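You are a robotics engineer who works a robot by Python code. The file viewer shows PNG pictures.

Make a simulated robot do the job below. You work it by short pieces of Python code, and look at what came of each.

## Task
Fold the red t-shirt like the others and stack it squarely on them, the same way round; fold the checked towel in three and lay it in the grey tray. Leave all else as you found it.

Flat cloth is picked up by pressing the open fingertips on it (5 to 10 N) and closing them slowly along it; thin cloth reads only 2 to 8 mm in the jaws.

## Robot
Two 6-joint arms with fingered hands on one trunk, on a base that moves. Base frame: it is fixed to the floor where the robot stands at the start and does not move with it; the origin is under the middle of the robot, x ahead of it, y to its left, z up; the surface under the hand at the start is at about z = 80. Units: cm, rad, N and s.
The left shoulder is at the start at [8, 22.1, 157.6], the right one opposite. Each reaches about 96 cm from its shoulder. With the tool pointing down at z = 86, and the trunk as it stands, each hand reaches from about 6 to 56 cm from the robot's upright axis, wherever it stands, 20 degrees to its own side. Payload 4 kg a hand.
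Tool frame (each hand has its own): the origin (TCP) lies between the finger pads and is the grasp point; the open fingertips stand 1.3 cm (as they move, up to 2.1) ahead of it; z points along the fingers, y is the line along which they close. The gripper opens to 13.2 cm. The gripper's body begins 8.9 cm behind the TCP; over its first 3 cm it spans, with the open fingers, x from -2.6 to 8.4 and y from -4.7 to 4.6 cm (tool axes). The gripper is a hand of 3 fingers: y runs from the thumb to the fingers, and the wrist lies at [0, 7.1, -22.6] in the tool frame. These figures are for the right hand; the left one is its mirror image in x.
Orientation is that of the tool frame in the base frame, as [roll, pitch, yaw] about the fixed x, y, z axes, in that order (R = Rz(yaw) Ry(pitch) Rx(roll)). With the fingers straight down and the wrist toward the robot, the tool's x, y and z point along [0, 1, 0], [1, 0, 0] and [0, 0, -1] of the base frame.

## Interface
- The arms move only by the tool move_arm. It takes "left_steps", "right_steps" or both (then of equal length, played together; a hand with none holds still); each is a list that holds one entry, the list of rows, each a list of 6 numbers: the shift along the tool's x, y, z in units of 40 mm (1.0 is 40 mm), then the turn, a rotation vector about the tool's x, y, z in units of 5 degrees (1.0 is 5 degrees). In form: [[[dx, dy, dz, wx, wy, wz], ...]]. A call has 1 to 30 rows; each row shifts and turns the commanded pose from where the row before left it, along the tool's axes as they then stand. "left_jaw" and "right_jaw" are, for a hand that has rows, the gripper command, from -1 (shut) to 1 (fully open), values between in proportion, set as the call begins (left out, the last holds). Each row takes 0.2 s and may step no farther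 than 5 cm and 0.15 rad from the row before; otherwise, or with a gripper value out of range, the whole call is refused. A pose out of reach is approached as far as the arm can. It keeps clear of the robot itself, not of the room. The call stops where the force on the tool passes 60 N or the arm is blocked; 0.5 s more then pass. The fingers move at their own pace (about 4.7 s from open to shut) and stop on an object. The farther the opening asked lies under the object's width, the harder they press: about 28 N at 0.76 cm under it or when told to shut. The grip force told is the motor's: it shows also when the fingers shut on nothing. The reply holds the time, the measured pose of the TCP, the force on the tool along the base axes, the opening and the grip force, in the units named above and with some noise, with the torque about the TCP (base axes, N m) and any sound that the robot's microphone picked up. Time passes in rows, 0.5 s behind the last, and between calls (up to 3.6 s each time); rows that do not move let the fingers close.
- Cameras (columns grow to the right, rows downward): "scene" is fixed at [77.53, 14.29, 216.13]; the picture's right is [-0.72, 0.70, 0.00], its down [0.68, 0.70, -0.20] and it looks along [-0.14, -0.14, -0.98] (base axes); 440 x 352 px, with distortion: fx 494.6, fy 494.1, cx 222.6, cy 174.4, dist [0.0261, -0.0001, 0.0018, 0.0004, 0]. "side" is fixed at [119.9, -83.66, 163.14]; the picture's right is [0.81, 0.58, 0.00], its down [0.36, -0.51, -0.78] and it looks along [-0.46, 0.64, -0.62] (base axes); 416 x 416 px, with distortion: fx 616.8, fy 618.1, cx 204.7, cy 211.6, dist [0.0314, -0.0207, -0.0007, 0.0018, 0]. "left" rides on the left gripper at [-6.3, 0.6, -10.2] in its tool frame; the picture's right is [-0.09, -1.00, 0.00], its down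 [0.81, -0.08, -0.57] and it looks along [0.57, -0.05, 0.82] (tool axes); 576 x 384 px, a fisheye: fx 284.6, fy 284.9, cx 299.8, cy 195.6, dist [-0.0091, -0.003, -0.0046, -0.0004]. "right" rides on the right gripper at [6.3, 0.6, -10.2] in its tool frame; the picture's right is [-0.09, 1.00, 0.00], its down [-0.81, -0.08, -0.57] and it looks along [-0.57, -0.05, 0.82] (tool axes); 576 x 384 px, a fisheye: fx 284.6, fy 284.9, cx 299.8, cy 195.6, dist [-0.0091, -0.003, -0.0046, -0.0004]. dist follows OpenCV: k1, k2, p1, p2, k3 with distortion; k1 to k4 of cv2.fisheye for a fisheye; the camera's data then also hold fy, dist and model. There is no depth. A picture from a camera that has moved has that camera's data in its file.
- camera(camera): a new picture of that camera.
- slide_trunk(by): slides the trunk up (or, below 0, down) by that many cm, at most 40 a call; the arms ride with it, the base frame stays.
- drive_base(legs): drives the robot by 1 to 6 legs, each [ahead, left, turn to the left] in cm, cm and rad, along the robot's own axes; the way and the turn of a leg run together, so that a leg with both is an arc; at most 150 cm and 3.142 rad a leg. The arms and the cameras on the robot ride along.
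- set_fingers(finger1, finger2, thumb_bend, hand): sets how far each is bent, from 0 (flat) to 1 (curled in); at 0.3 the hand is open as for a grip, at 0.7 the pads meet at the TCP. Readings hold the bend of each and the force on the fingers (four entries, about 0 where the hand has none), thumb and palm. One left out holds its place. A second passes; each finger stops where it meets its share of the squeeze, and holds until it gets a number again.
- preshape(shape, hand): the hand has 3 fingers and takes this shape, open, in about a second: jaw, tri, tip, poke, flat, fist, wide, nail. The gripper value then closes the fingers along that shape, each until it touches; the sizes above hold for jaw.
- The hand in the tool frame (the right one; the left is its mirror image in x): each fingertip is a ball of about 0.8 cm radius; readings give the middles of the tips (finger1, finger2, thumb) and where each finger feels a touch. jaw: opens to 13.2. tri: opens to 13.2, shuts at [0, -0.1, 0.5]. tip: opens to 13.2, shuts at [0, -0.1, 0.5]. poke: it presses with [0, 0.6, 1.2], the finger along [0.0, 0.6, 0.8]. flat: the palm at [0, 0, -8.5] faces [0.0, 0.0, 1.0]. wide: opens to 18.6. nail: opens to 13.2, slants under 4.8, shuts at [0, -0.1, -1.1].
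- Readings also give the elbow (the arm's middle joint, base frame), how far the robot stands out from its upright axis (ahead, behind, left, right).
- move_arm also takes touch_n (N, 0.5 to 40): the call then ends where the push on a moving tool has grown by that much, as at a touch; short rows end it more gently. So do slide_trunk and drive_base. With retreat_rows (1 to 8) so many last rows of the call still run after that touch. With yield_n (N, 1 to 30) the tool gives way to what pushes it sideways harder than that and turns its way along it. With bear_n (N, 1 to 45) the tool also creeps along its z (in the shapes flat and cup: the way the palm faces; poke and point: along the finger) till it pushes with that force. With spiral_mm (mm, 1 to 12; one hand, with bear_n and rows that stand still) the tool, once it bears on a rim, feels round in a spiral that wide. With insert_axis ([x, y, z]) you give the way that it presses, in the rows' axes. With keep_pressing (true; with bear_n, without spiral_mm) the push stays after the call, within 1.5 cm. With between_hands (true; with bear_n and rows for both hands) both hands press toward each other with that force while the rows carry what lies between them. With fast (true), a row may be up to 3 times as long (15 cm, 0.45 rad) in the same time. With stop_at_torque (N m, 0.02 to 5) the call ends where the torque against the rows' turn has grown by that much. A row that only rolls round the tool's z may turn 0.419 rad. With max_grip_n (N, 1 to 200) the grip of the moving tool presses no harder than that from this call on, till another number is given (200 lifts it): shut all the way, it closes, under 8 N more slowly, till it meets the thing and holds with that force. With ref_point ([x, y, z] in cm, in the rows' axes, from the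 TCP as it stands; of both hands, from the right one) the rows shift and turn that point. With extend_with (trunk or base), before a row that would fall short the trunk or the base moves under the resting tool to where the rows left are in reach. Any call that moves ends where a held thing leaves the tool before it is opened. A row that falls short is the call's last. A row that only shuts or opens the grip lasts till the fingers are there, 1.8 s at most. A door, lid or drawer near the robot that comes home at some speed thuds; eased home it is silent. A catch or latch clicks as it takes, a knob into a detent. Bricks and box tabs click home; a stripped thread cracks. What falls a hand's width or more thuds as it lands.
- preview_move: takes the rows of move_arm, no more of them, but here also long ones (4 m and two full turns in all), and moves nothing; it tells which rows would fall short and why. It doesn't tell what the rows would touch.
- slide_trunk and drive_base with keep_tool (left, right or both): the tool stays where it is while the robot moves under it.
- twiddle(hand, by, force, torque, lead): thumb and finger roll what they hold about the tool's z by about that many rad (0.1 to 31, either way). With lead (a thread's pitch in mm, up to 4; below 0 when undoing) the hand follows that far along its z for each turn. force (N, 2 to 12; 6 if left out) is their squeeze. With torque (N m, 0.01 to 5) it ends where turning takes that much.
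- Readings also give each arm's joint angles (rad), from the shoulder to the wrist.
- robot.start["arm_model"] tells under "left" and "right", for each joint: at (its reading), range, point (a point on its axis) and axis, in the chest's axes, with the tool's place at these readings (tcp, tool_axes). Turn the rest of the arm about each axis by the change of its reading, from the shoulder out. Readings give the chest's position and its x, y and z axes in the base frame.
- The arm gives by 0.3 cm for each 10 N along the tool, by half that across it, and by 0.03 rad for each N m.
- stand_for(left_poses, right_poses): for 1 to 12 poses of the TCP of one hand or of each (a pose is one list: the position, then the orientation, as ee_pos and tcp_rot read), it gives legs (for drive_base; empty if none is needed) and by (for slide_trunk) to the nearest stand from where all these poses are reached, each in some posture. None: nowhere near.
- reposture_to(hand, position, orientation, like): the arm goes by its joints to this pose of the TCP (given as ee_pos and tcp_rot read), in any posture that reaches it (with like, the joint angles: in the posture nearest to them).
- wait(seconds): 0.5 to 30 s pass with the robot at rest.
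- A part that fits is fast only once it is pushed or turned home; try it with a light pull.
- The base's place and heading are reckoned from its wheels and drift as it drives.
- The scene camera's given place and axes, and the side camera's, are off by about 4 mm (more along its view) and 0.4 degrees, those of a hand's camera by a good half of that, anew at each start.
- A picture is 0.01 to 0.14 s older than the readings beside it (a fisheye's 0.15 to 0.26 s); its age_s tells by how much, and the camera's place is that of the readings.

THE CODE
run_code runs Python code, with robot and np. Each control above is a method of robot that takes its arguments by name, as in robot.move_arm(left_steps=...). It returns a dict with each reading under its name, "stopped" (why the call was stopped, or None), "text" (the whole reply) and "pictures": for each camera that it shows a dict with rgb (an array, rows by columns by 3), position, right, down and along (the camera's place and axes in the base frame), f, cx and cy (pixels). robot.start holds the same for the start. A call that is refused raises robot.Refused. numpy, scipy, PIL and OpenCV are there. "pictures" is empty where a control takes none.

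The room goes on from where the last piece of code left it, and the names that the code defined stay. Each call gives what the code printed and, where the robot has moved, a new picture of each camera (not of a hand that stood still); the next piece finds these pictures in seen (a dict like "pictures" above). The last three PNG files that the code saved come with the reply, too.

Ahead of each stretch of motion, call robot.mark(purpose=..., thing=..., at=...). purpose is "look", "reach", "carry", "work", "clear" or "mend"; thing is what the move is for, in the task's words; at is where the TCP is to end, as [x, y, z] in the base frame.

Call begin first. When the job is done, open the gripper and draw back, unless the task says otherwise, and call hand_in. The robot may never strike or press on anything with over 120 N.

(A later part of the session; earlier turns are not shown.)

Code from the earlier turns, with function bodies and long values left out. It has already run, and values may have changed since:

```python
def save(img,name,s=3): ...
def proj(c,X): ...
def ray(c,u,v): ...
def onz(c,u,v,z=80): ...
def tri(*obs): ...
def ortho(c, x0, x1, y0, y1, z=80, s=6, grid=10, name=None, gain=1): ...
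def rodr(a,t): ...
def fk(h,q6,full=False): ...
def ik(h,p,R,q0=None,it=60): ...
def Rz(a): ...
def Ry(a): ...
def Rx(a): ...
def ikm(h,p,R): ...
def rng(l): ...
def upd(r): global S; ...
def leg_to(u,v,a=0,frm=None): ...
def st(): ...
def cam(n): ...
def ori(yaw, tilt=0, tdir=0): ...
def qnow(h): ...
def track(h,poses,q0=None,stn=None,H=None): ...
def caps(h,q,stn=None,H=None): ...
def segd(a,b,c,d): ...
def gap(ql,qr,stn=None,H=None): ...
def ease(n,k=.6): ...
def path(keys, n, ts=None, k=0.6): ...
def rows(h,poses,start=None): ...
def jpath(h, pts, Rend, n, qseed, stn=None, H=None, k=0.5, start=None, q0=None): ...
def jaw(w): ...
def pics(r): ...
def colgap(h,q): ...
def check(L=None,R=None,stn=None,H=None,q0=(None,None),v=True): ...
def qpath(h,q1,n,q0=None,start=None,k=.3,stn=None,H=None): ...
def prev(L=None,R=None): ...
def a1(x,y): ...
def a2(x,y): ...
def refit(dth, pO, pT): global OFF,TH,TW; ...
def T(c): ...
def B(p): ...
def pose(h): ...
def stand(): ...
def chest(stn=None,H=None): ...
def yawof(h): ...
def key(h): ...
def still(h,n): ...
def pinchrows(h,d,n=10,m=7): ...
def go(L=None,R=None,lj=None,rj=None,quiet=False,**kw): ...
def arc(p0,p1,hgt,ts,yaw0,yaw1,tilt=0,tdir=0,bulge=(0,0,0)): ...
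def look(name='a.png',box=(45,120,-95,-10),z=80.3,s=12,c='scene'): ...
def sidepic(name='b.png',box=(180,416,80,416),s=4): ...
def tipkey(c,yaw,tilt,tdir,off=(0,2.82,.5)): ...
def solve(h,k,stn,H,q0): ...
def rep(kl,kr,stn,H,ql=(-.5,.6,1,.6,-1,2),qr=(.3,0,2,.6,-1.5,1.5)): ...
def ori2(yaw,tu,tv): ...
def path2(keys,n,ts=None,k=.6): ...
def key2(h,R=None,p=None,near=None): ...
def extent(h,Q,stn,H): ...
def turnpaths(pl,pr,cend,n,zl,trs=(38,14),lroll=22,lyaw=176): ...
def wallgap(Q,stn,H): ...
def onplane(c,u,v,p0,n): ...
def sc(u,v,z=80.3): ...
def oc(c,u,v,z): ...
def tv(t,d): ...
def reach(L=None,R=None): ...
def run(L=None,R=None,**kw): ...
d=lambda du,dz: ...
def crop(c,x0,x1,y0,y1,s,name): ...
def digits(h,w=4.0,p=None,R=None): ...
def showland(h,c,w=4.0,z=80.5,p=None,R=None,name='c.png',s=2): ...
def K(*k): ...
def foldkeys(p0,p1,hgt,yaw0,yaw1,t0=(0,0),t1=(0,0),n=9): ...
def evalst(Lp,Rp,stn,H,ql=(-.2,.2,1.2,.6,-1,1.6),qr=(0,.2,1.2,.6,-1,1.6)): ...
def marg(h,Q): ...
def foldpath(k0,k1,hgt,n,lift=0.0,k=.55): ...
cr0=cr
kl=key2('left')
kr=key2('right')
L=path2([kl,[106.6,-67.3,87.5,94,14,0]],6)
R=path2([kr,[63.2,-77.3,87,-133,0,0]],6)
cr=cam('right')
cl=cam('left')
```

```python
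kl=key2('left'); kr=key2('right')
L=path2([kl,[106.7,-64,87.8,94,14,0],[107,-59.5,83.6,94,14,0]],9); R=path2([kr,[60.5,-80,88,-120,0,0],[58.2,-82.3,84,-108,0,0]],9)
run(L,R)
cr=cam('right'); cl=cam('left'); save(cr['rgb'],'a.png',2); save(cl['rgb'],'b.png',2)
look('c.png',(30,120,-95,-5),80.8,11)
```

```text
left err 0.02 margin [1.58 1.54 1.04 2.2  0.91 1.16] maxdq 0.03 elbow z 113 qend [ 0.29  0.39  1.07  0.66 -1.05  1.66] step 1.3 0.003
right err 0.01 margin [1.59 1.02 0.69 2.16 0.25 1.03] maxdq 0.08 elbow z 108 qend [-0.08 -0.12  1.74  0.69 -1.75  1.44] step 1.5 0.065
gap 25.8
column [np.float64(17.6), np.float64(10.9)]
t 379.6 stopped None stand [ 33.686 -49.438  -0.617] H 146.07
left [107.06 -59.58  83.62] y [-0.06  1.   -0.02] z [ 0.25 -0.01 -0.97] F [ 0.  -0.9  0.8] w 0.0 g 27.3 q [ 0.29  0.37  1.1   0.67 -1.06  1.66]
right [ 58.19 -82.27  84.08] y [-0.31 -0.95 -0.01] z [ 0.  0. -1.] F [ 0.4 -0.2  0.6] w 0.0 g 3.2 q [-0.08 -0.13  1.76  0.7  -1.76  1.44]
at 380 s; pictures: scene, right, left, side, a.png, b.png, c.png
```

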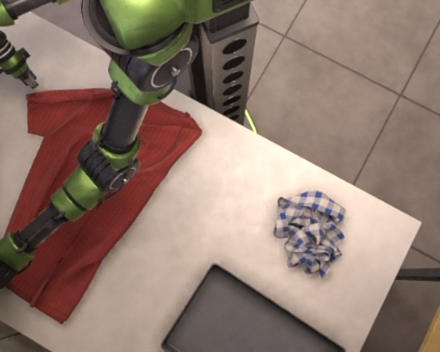

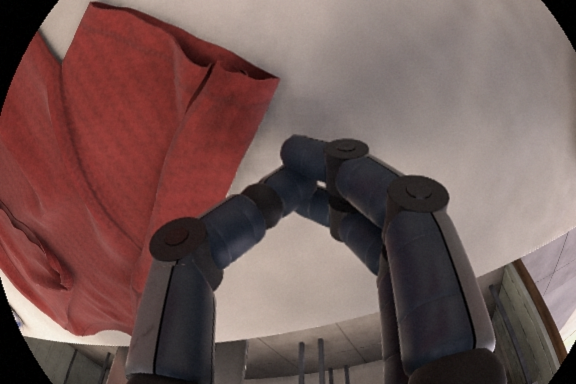

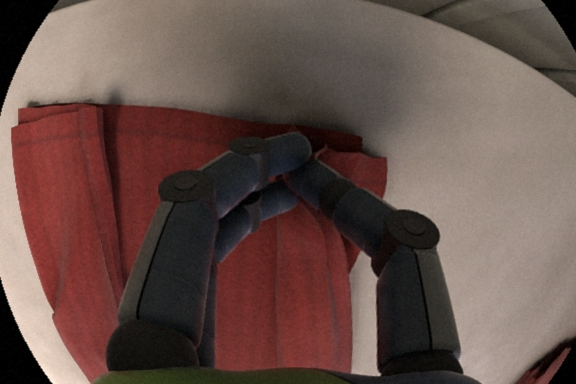

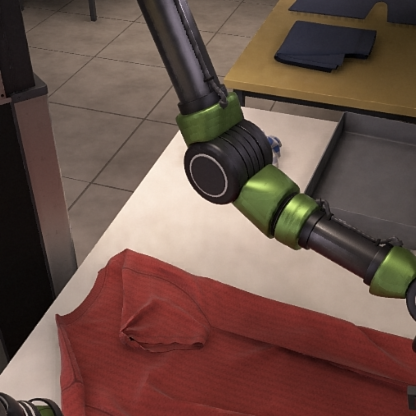

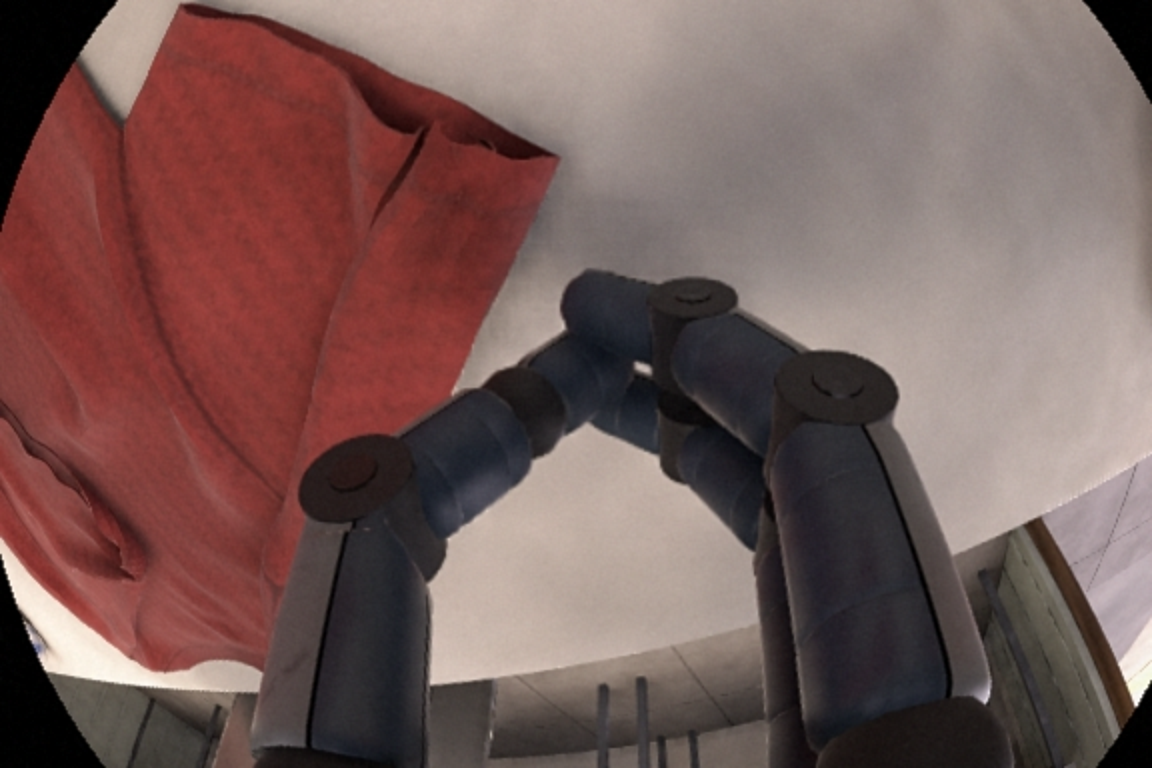

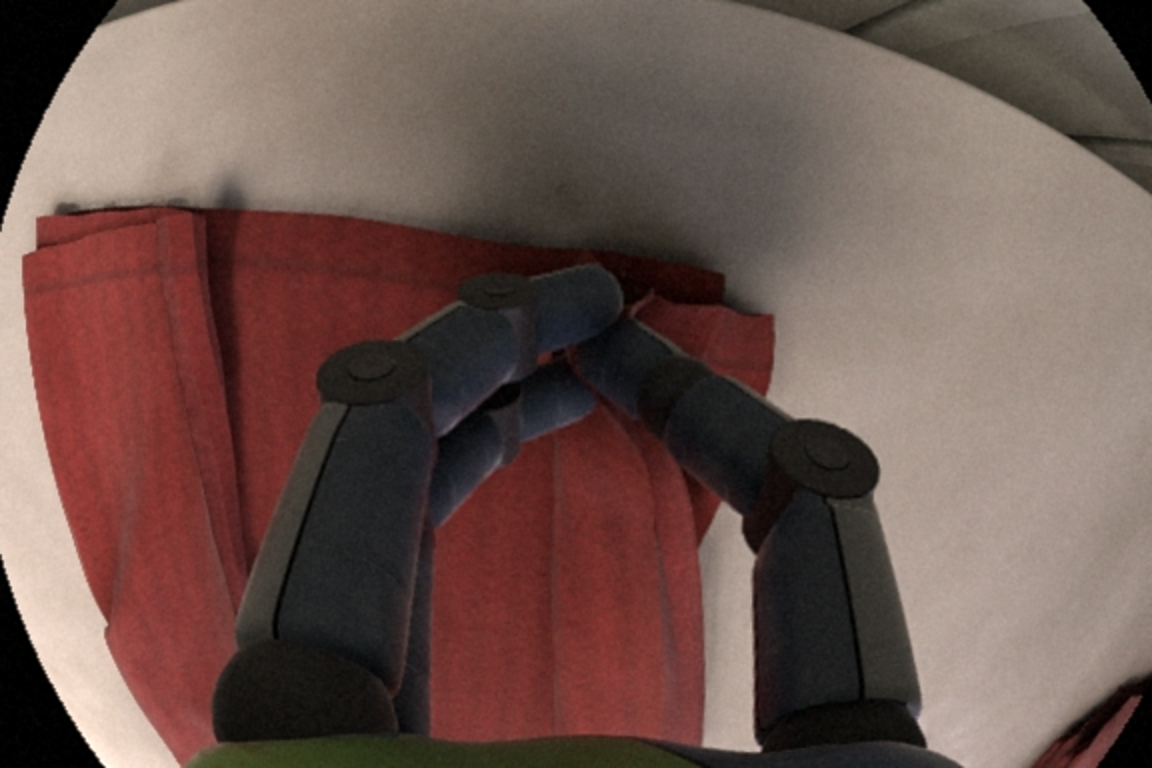

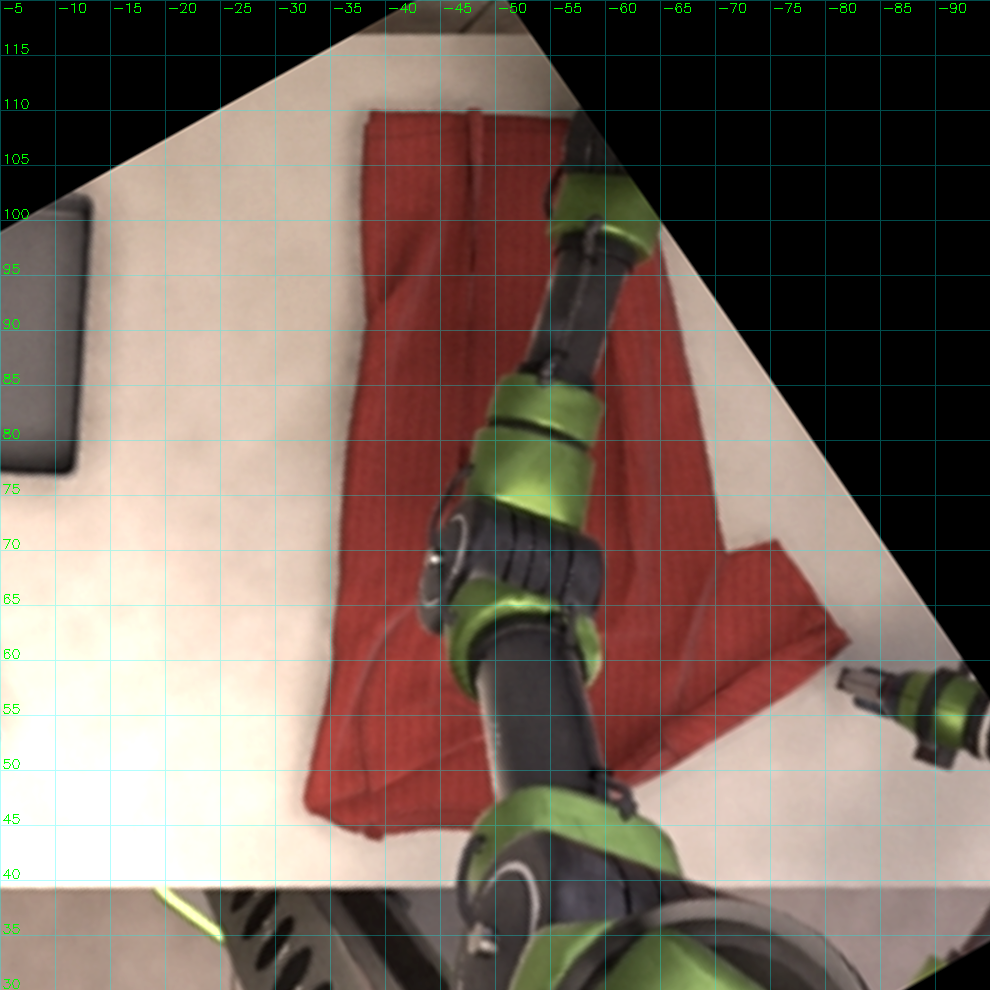

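```python
ortho(cl,90,115,-75,-50,81.2,36,5,'a.png')
ortho(cr,42,75,-88,-55,81.0,28,5,'b.png')
```

```text
at 380 s; pictures: a.png, b.png
```

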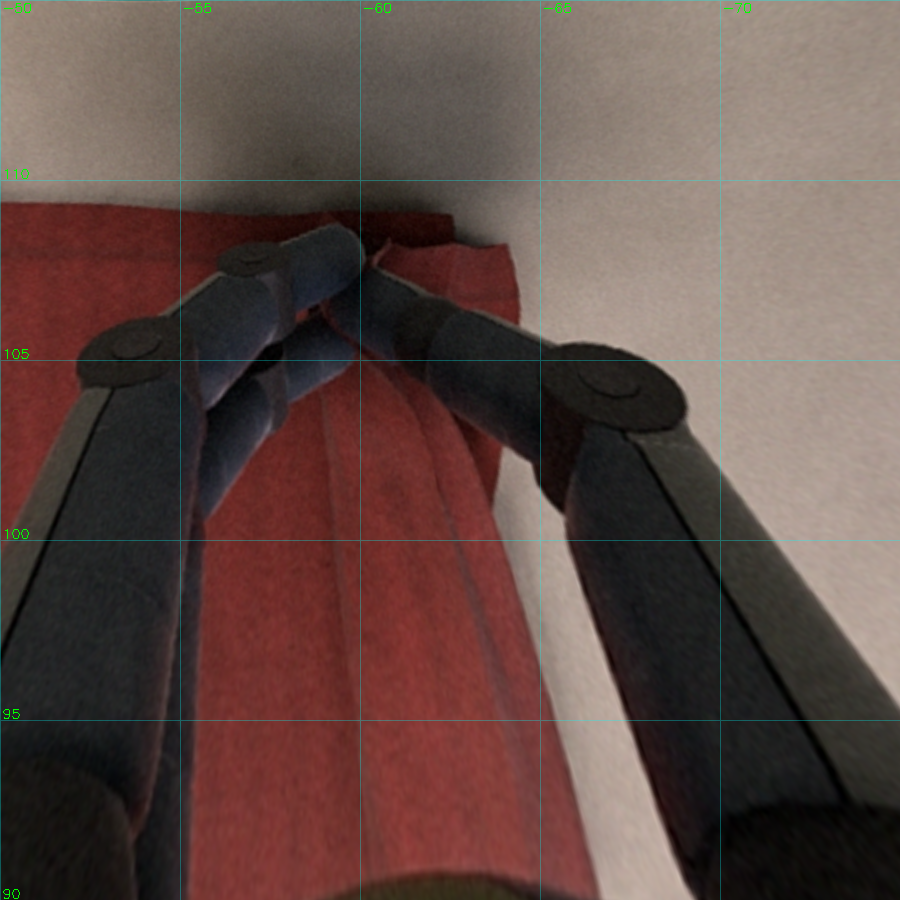

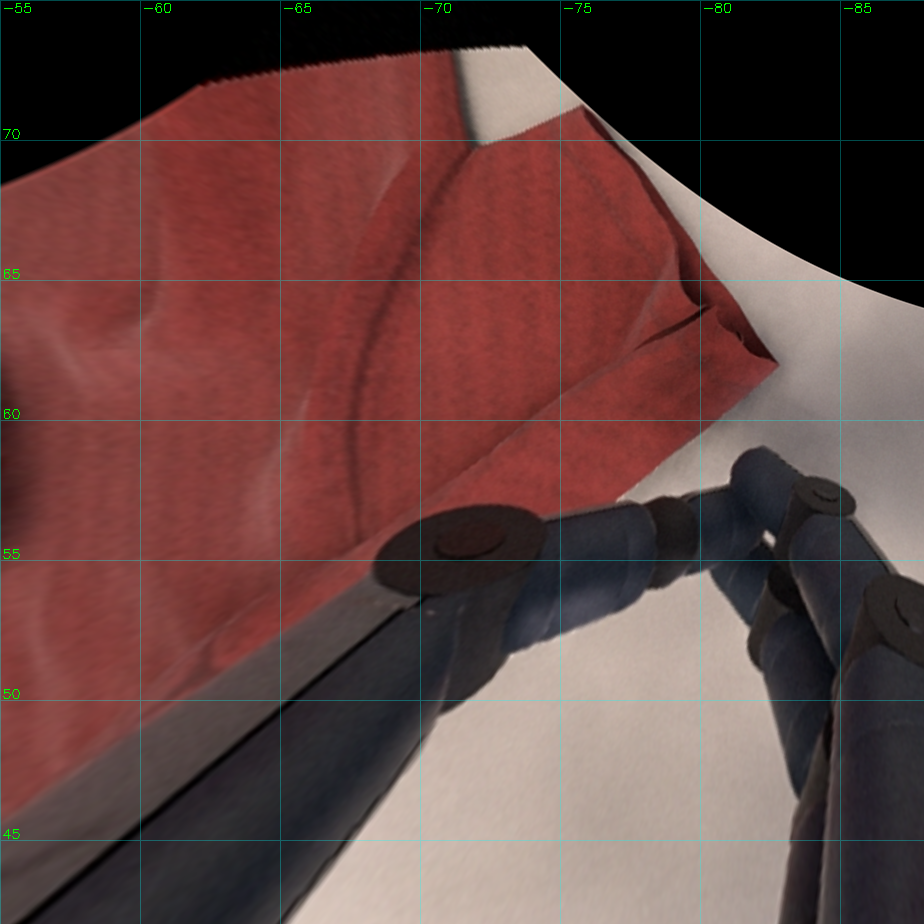

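```python
cs=cam('scene'); cd=cam('side'); cr=cam('right')
crop(cs,15,125,75,145,12,'a.png'); crop(cd,45,135,305,410,9,'b.png'); crop(cr,150,300,20,130,9,'c.png')
```

```text
at 380 s; pictures: a.png, b.png, c.png
```

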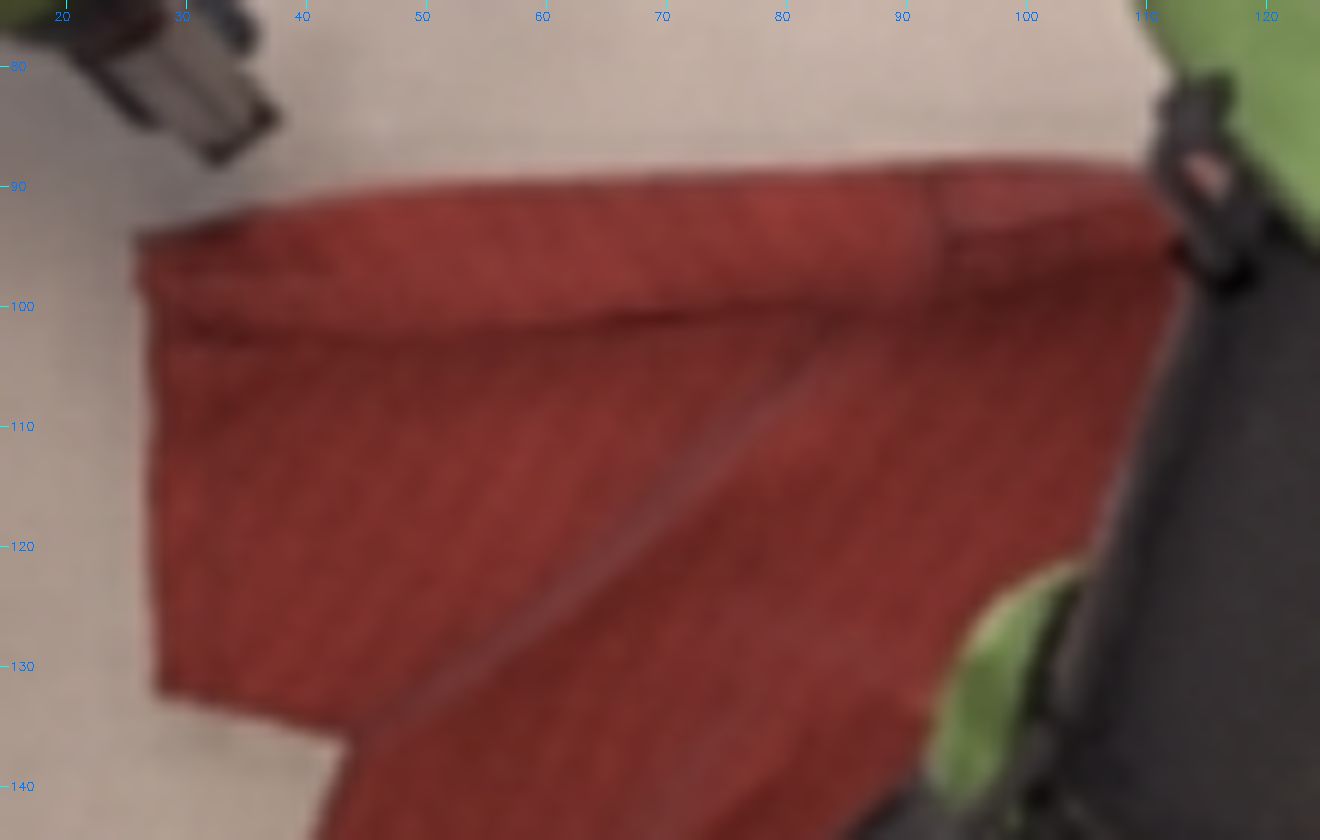

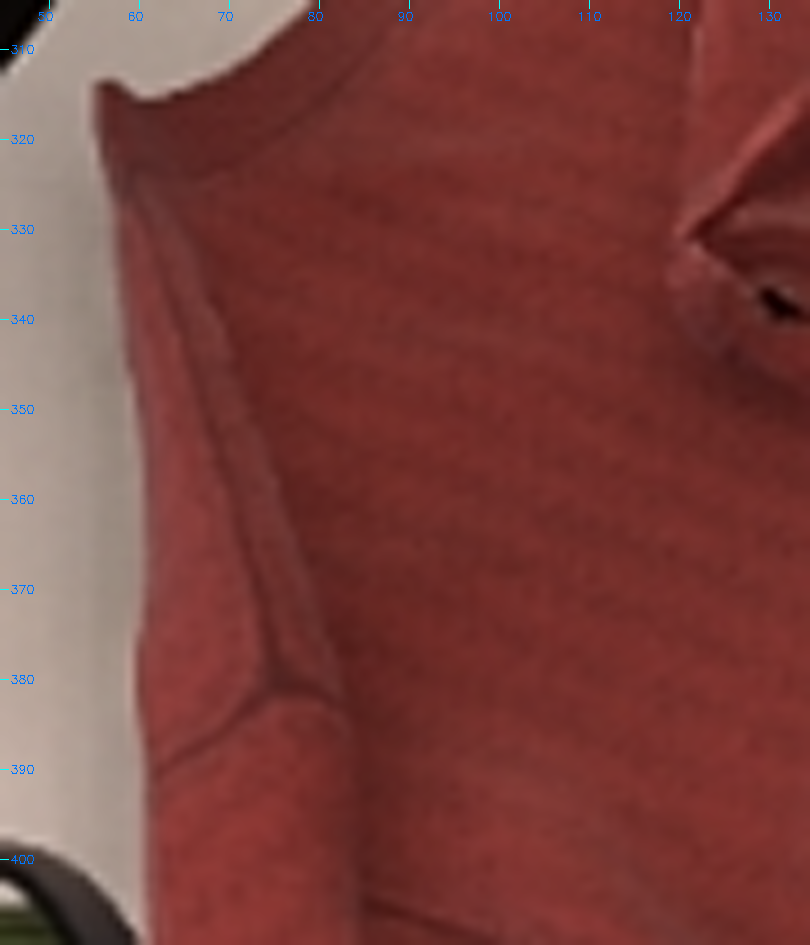

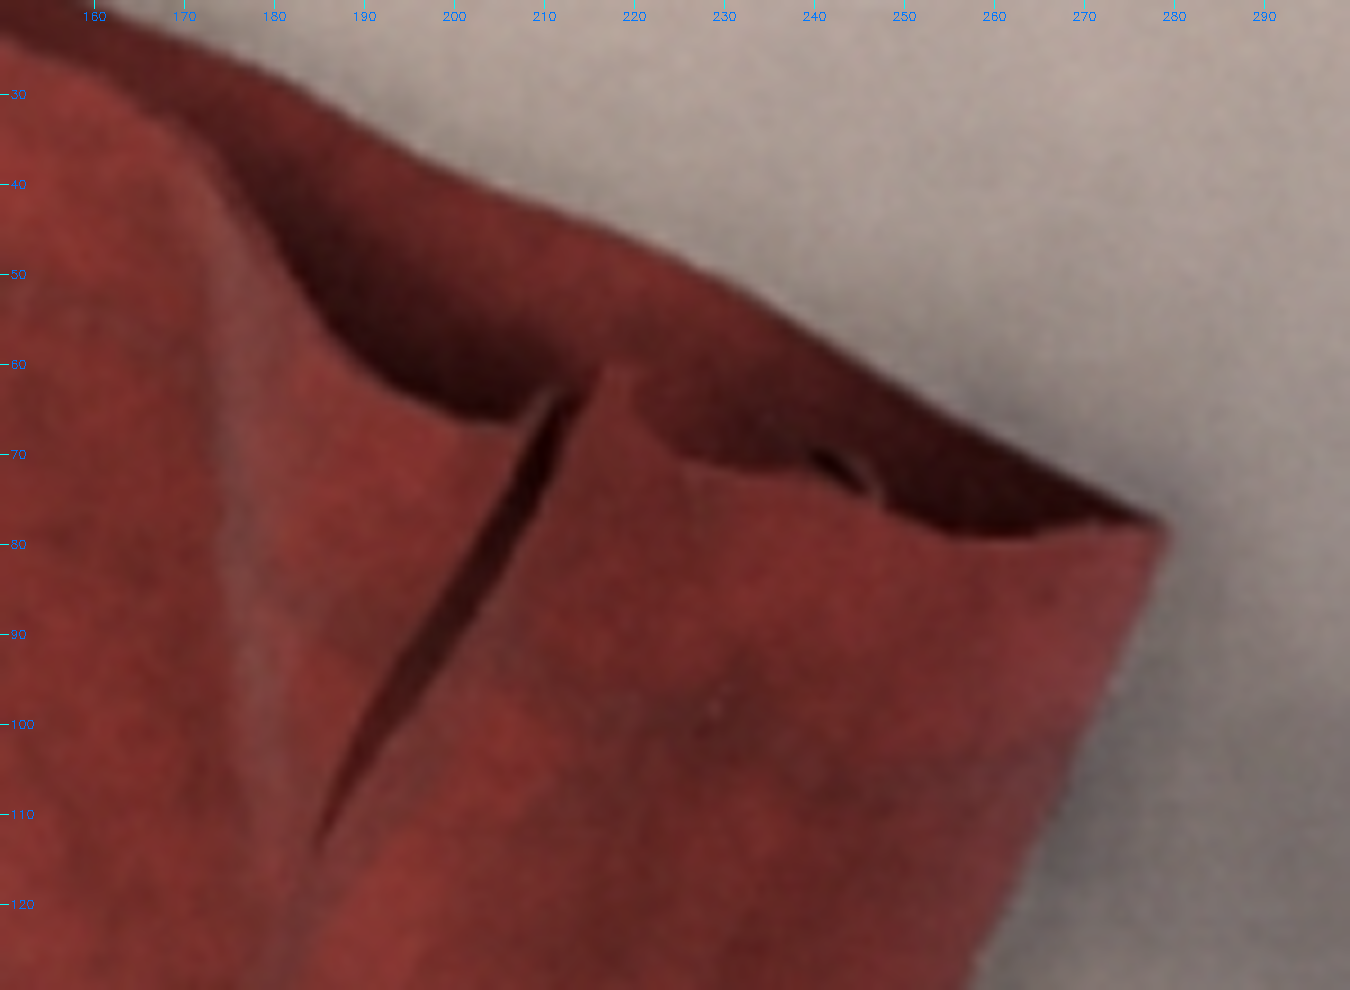

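```python
kl=key2('left'); kr=key2('right')
L=path2([kl,[107,-61.5,82.6,94,14,0],[106.8,-67,82.2,94,14,0]],9); R=path2([kr,[61.7,-83.4,83.6,-98,0,0]],9)
robot.mark(purpose='work',thing='red t-shirt',at=B([106.8,-67,82.2]))
run(L,R,rj=jaw(4.6))
cr=cam('right'); cl=cam('left'); showland('right',cr,4.6,80.8,name='a.png'); save(cl['rgb'],'b.png',2)
```

```text
left err 0.02 margin [1.59 1.55 0.81 2.19 0.98 1.3 ] maxdq 0.03 elbow z 113 qend [ 0.16  0.51  0.84  0.66 -0.88  1.7 ] step 1.1 0.005
right err 0.01 margin [1.75 1.04 0.83 2.17 0.18 1.57] maxdq 0.02 elbow z 108 qend [-0.12  0.01  1.6   0.67 -1.83  1.31] step 0.6 0.026
gap 31.9
column [np.float64(17.7), np.float64(11.5)]
t 382.2 stopped None stand [ 33.686 -49.438  -0.617] H 146.07
left [106.8  -66.98  82.16] y [-0.07  1.   -0.01] z [ 0.24  0.   -0.97] F [-0.1  0.3  1.5] w 0.0 g 28.5 q [ 0.16  0.48  0.89  0.65 -0.89  1.72]
right [ 61.75 -83.47  83.54] y [-0.14 -0.99  0.01] z [-0.   -0.01 -1.  ] F [ 0.4 -0.1  0.3] w 4.75 g 0.0 q [-0.12  0.    1.61  0.67 -1.83  1.32]
at 382 s; pictures: scene, right, left, side, a.png, b.png
```

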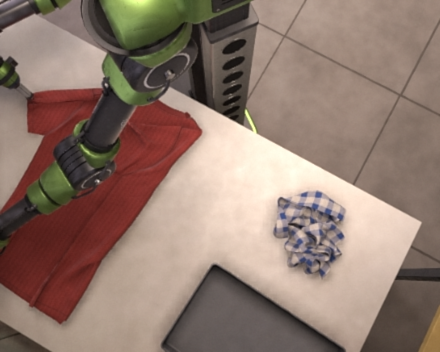

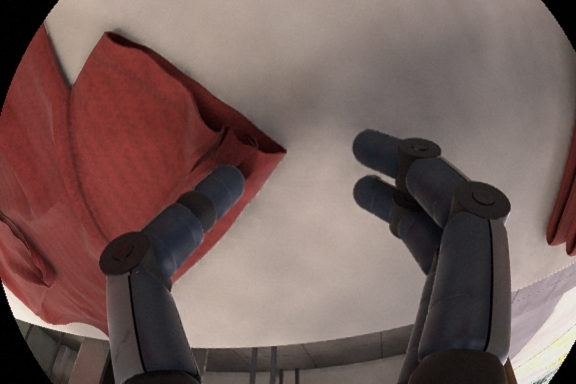

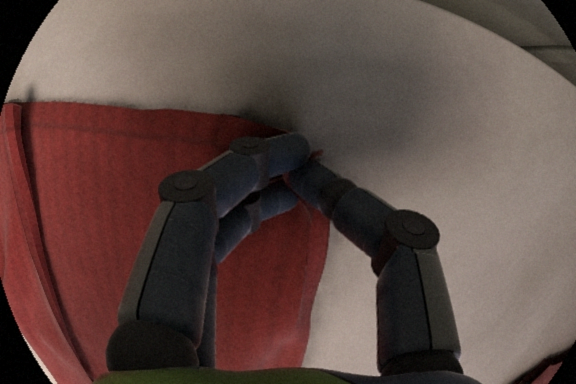

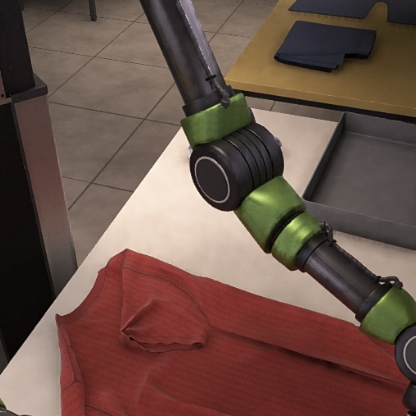

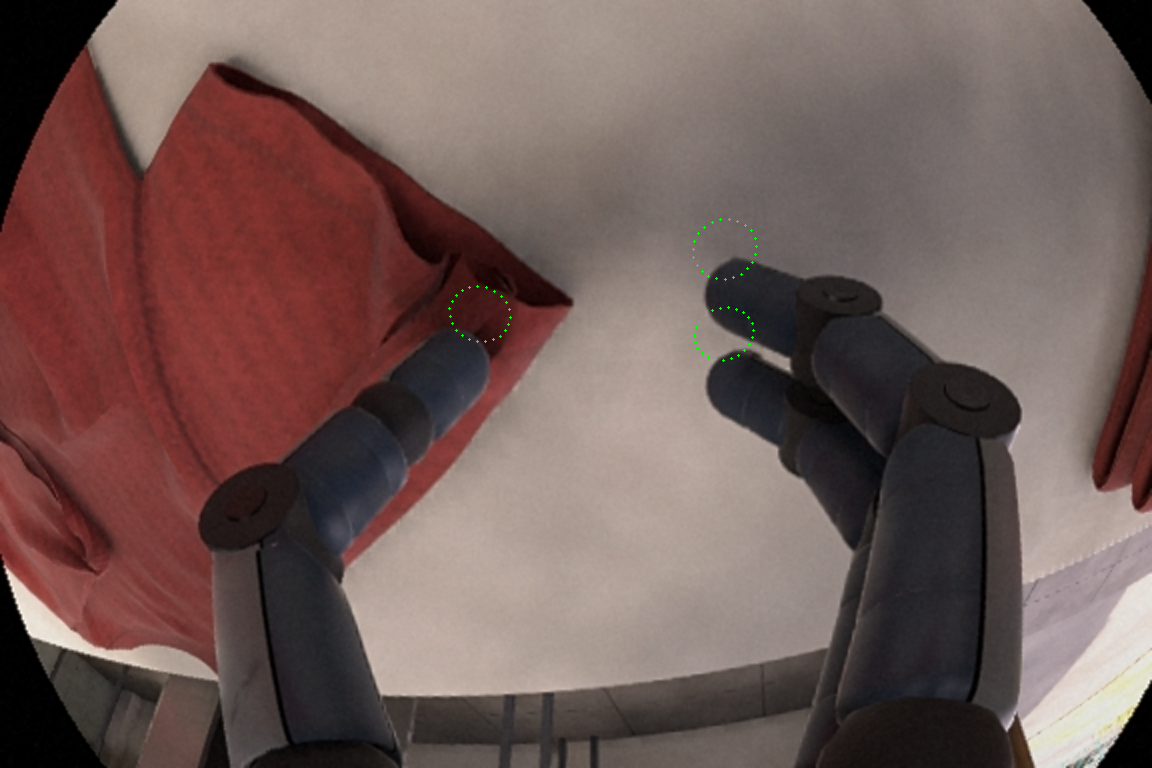

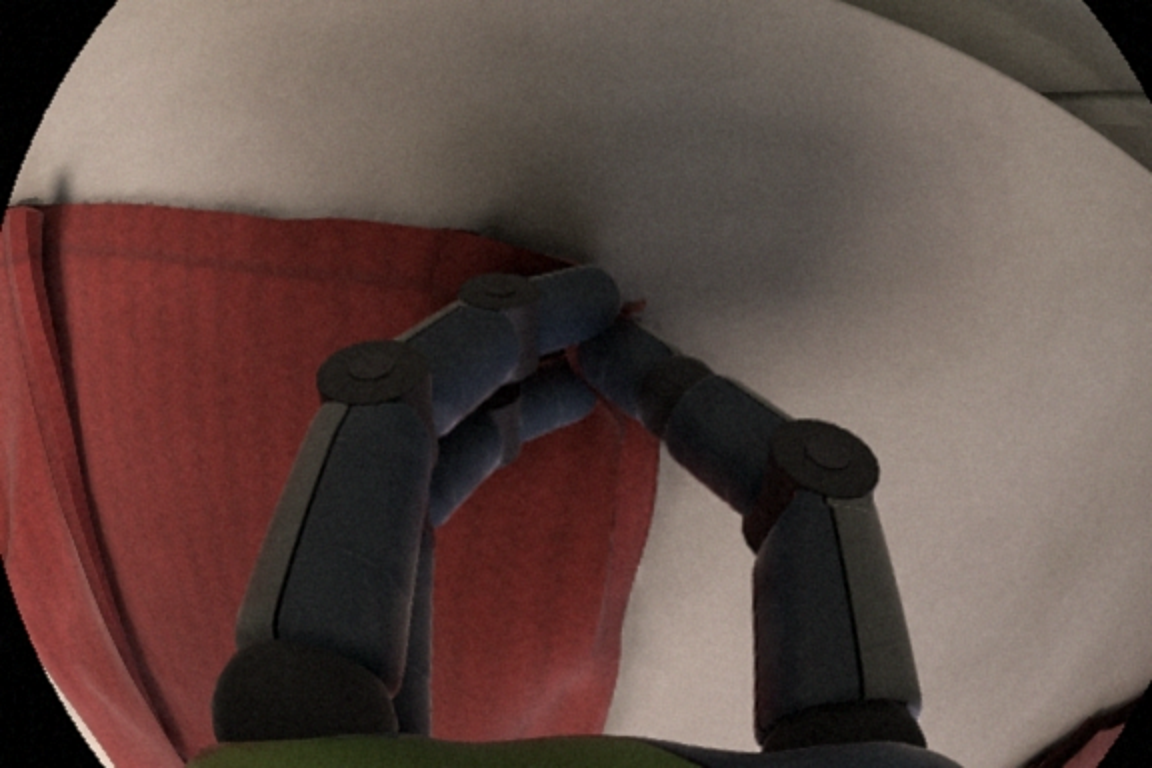

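```python
kl=key2('left')
L=path2([kl,[106.8,-68,85.5,94,14,0],[106.8,-68,88,94,14,0],[107,-65.5,85.5,94,14,0],[107,-62.8,82.8,94,14,0]],12)
robot.mark(purpose='mend',thing='red t-shirt',at=B([107,-62.8,82.8]))
run(L,None)
cl=cam('left'); save(cl['rgb'],'b.png',2); ortho(cl,90,115,-75,-50,80.8,36,5,'a.png')
```

```text
left err 0.02 margin [1.64 1.59 0.83 2.2  0.98 1.15] maxdq 0.07 elbow z 114 qend [ 0.23  0.44  0.98  0.66 -0.97  1.68] step 1.8 0.001
gap 31.6
column [np.float64(18.1)]
t 385.2 stopped None stand [ 33.686 -49.438  -0.617] H 146.07
left [107.02 -62.85  82.86] y [-0.07  1.   -0.02] z [ 0.24  0.   -0.97] F [ 0.2 -0.7  1.1] w 0.0 g 28.3 q [ 0.23  0.42  1.01  0.65 -0.98  1.69]
right [ 61.74 -83.44  83.53] y [-0.14 -0.99  0.01] z [-0.   -0.01 -1.  ] F [-0.1 -0.1  0.2] w 4.75 g 0.1 q [-0.12  0.    1.61  0.67 -1.83  1.32]
at 385 s; pictures: scene, left, side, b.png, a.png
```

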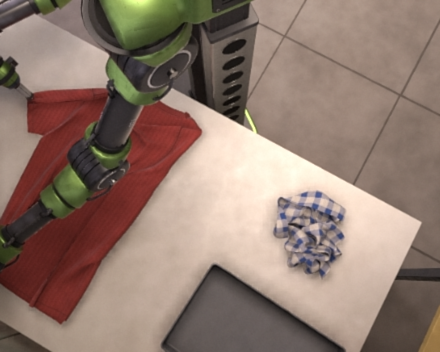

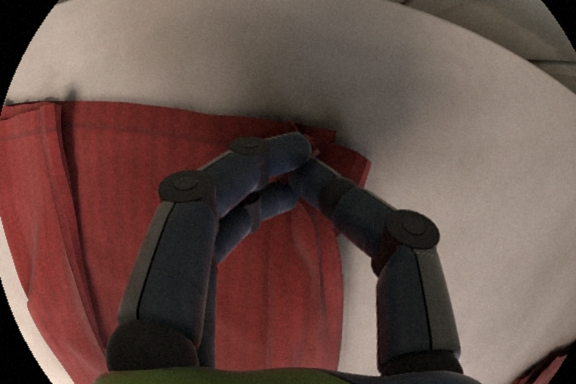

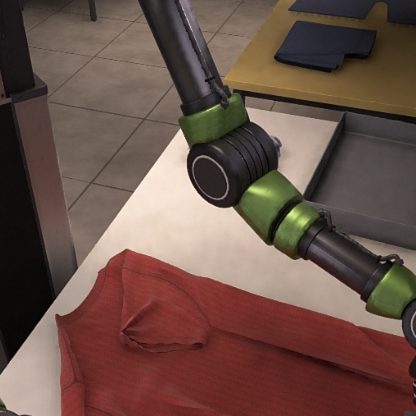

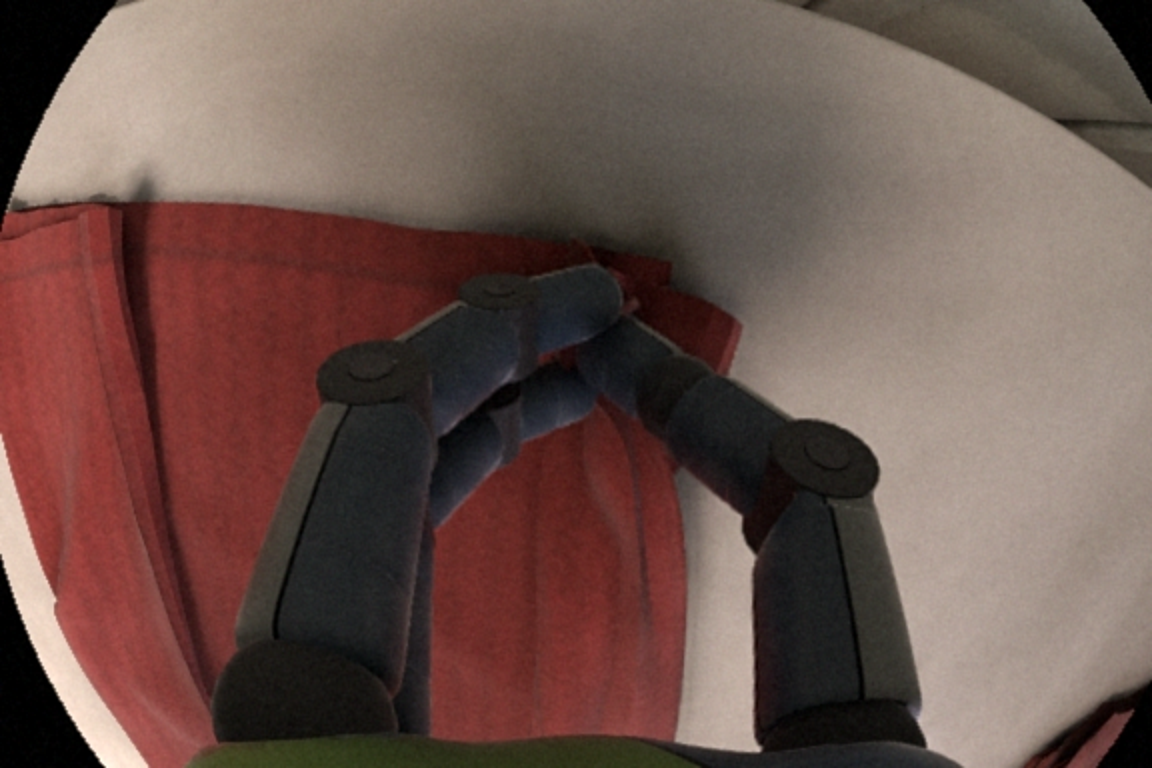

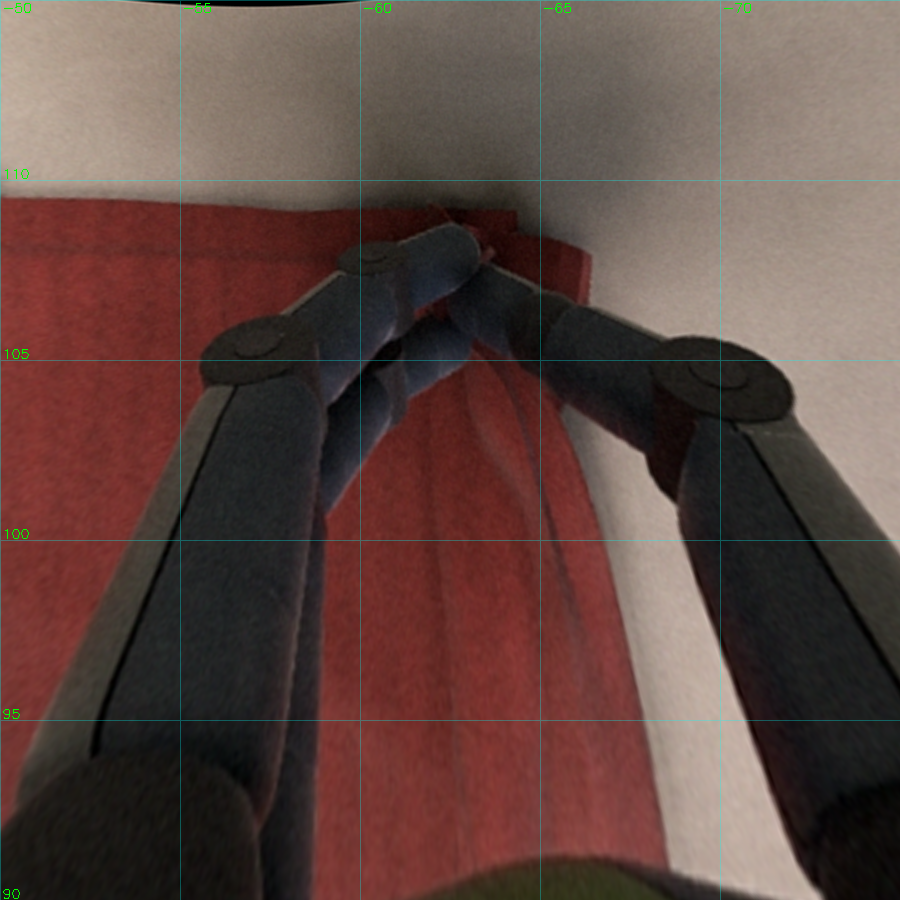

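```python
kl=key2('left')
L=still('left',4)+path2([kl,[107,-63.5,85,94,13,0],[107.1,-68,85.3,94,12,0],[107.1,-69.4,83.2,94,11,0]],10)
robot.mark(purpose='reach',thing='red t-shirt',at=B([107.1,-69.4,81.7]))
run(L,None,lj=jaw(6))
cl=cam('left'); showland('left',cl,6,80.7,name='b.png'); ortho(cl,95,115,-75,-55,80.8,40,5,'a.png'); print([q.round(1) for q in digits('left',6)])
```

```text
left err 0.02 margin [1.64 1.57 0.7  2.2  0.98 1.2 ] maxdq 0.07 elbow z 114 qend [ 0.13  0.59  0.73  0.66 -0.88  1.74] step 1.4 0.007
gap 31.9
column [np.float64(18.0)]
t 389.1 stopped None stand [ 33.686 -49.438  -0.617] H 146.07
left [107.15 -69.39  83.19] y [-0.07  1.   -0.02] z [ 0.19 -0.   -0.98] F [ 0.6 -0.8  0.8] w 6.01 g 0.1 q [ 0.13  0.57  0.79  0.66 -0.9   1.76]
right [ 61.74 -83.45  83.52] y [-0.14 -0.99  0.01] z [-0.   -0.01 -1.  ] F [-0.2 -0.   0.4] w 4.75 g 0.0 q [-0.12  0.    1.61  0.66 -1.83  1.32]
[array([105.8, -65.6,  82.4]), array([108.2, -65.5,  82.9]), array([107.5, -73.2,  82.9])]
at 389 s; pictures: scene, left, side, b.png, a.png
```

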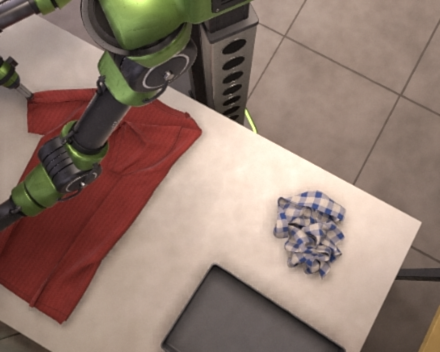

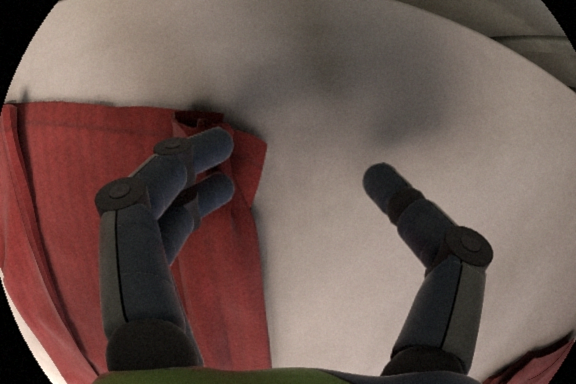

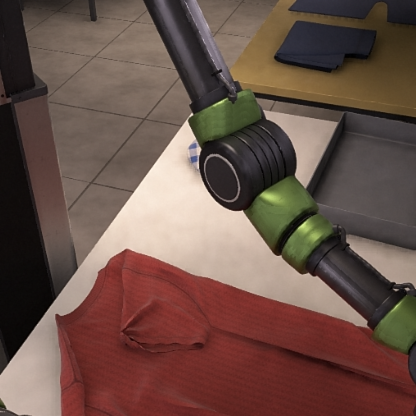

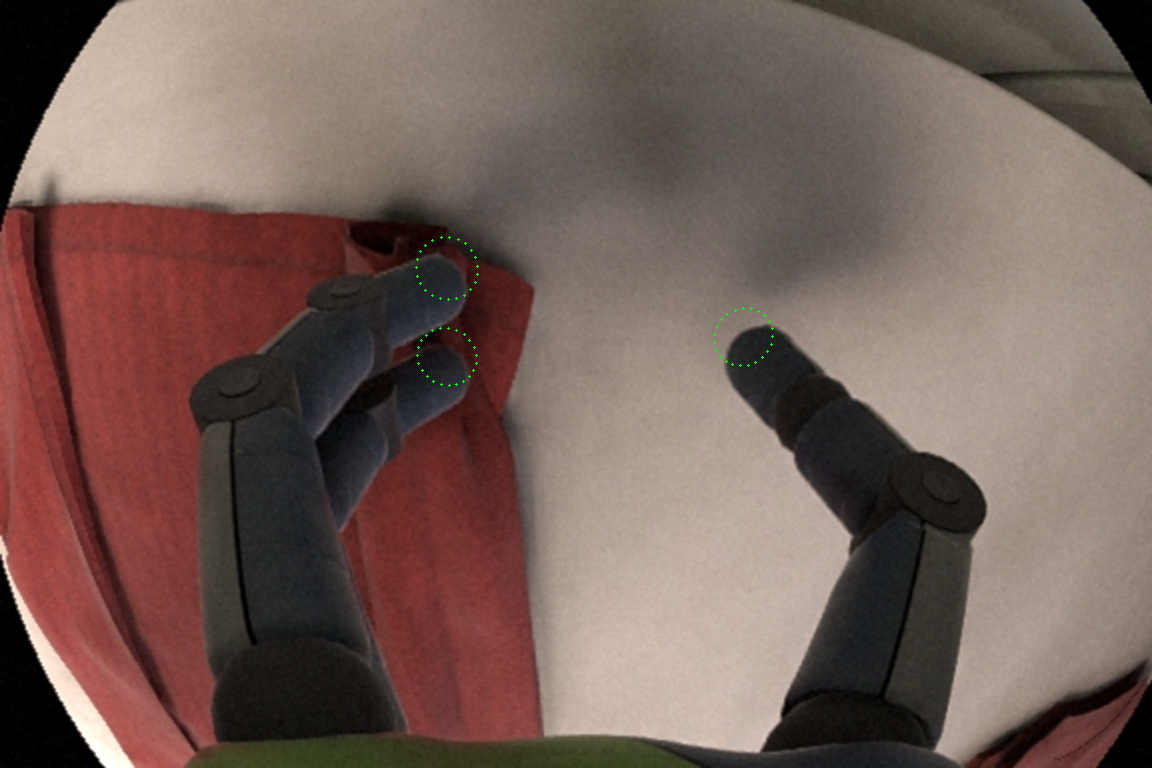

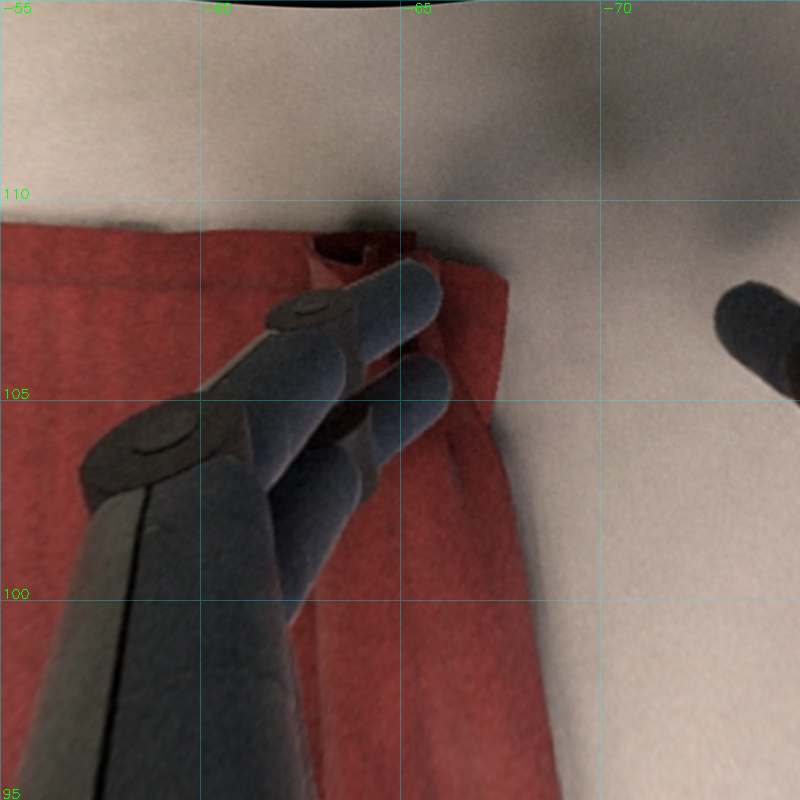

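```python
kl=key2('left'); kr=key2('right')
L=path2([kl,[107.0,-70.7,83.0,94,11,0],[107.0,-70.7,82.0,94,11,0]],4); R=path2([kr,[61.8,-83.5,82.0,-98,0,0]],4)
run(L,R,quiet=True)
go(still('left',3),still('right',3),bear_n=6,quiet=True)
print([q.round(1) for q in digits('left',6)],[q.round(1) for q in digits('right',4.75)])
go(pinchrows('left',-1.0,12,8),pinchrows('right',-1.5,12,7),lj=-1,rj=-1,bear_n=6)
cr=cam('right'); cl=cam('left'); save(cr['rgb'],'a.png',2); save(cl['rgb'],'b.png',2)
```

```text
left err 0.0 margin [1.75 1.52 0.56 2.16 1.14 1.25] maxdq 0.05 elbow z 117 qend [ 0.11  0.65  0.6   0.7  -0.81  1.7 ] step 0.7 0.002
right err 0.01 margin [1.75 1.16 0.98 2.2  0.18 1.69] maxdq 0.02 elbow z 109 qend [-0.12  0.02  1.54  0.66 -1.79  1.28] step 0.5 0.002
gap 31.8
column [np.float64(19.6), np.float64(12.8)]
[array([105.7, -66.9,  81. ]), array([108.1, -66.8,  81.4]), array([107.4, -74.5,  81.4])] [array([ 62.5, -86.8,  81.2]), array([ 60.2, -86.5,  81.2]), array([ 62.2, -80.3,  81.3])]
t 394.8 stopped None stand [ 33.686 -49.438  -0.617] H 146.07
left [107.15 -71.66  81.68] y [-0.07  1.   -0.02] z [ 0.19 -0.   -0.98] F [-0.1  0.8  4.8] w 0.0 g 0.1 q [ 0.09  0.67  0.56  0.71 -0.78  1.69]
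right [ 62.   -82.03  81.66] y [-0.14 -0.99 -0.  ] z [ 0.  0. -1.] F [ 0.8 -0.1  2.5] w 0.0 g 27.8 q [-0.15 -0.01  1.57  0.67 -1.76  1.3 ]
at 396 s; pictures: scene, right, left, side, a.png, b.png
```

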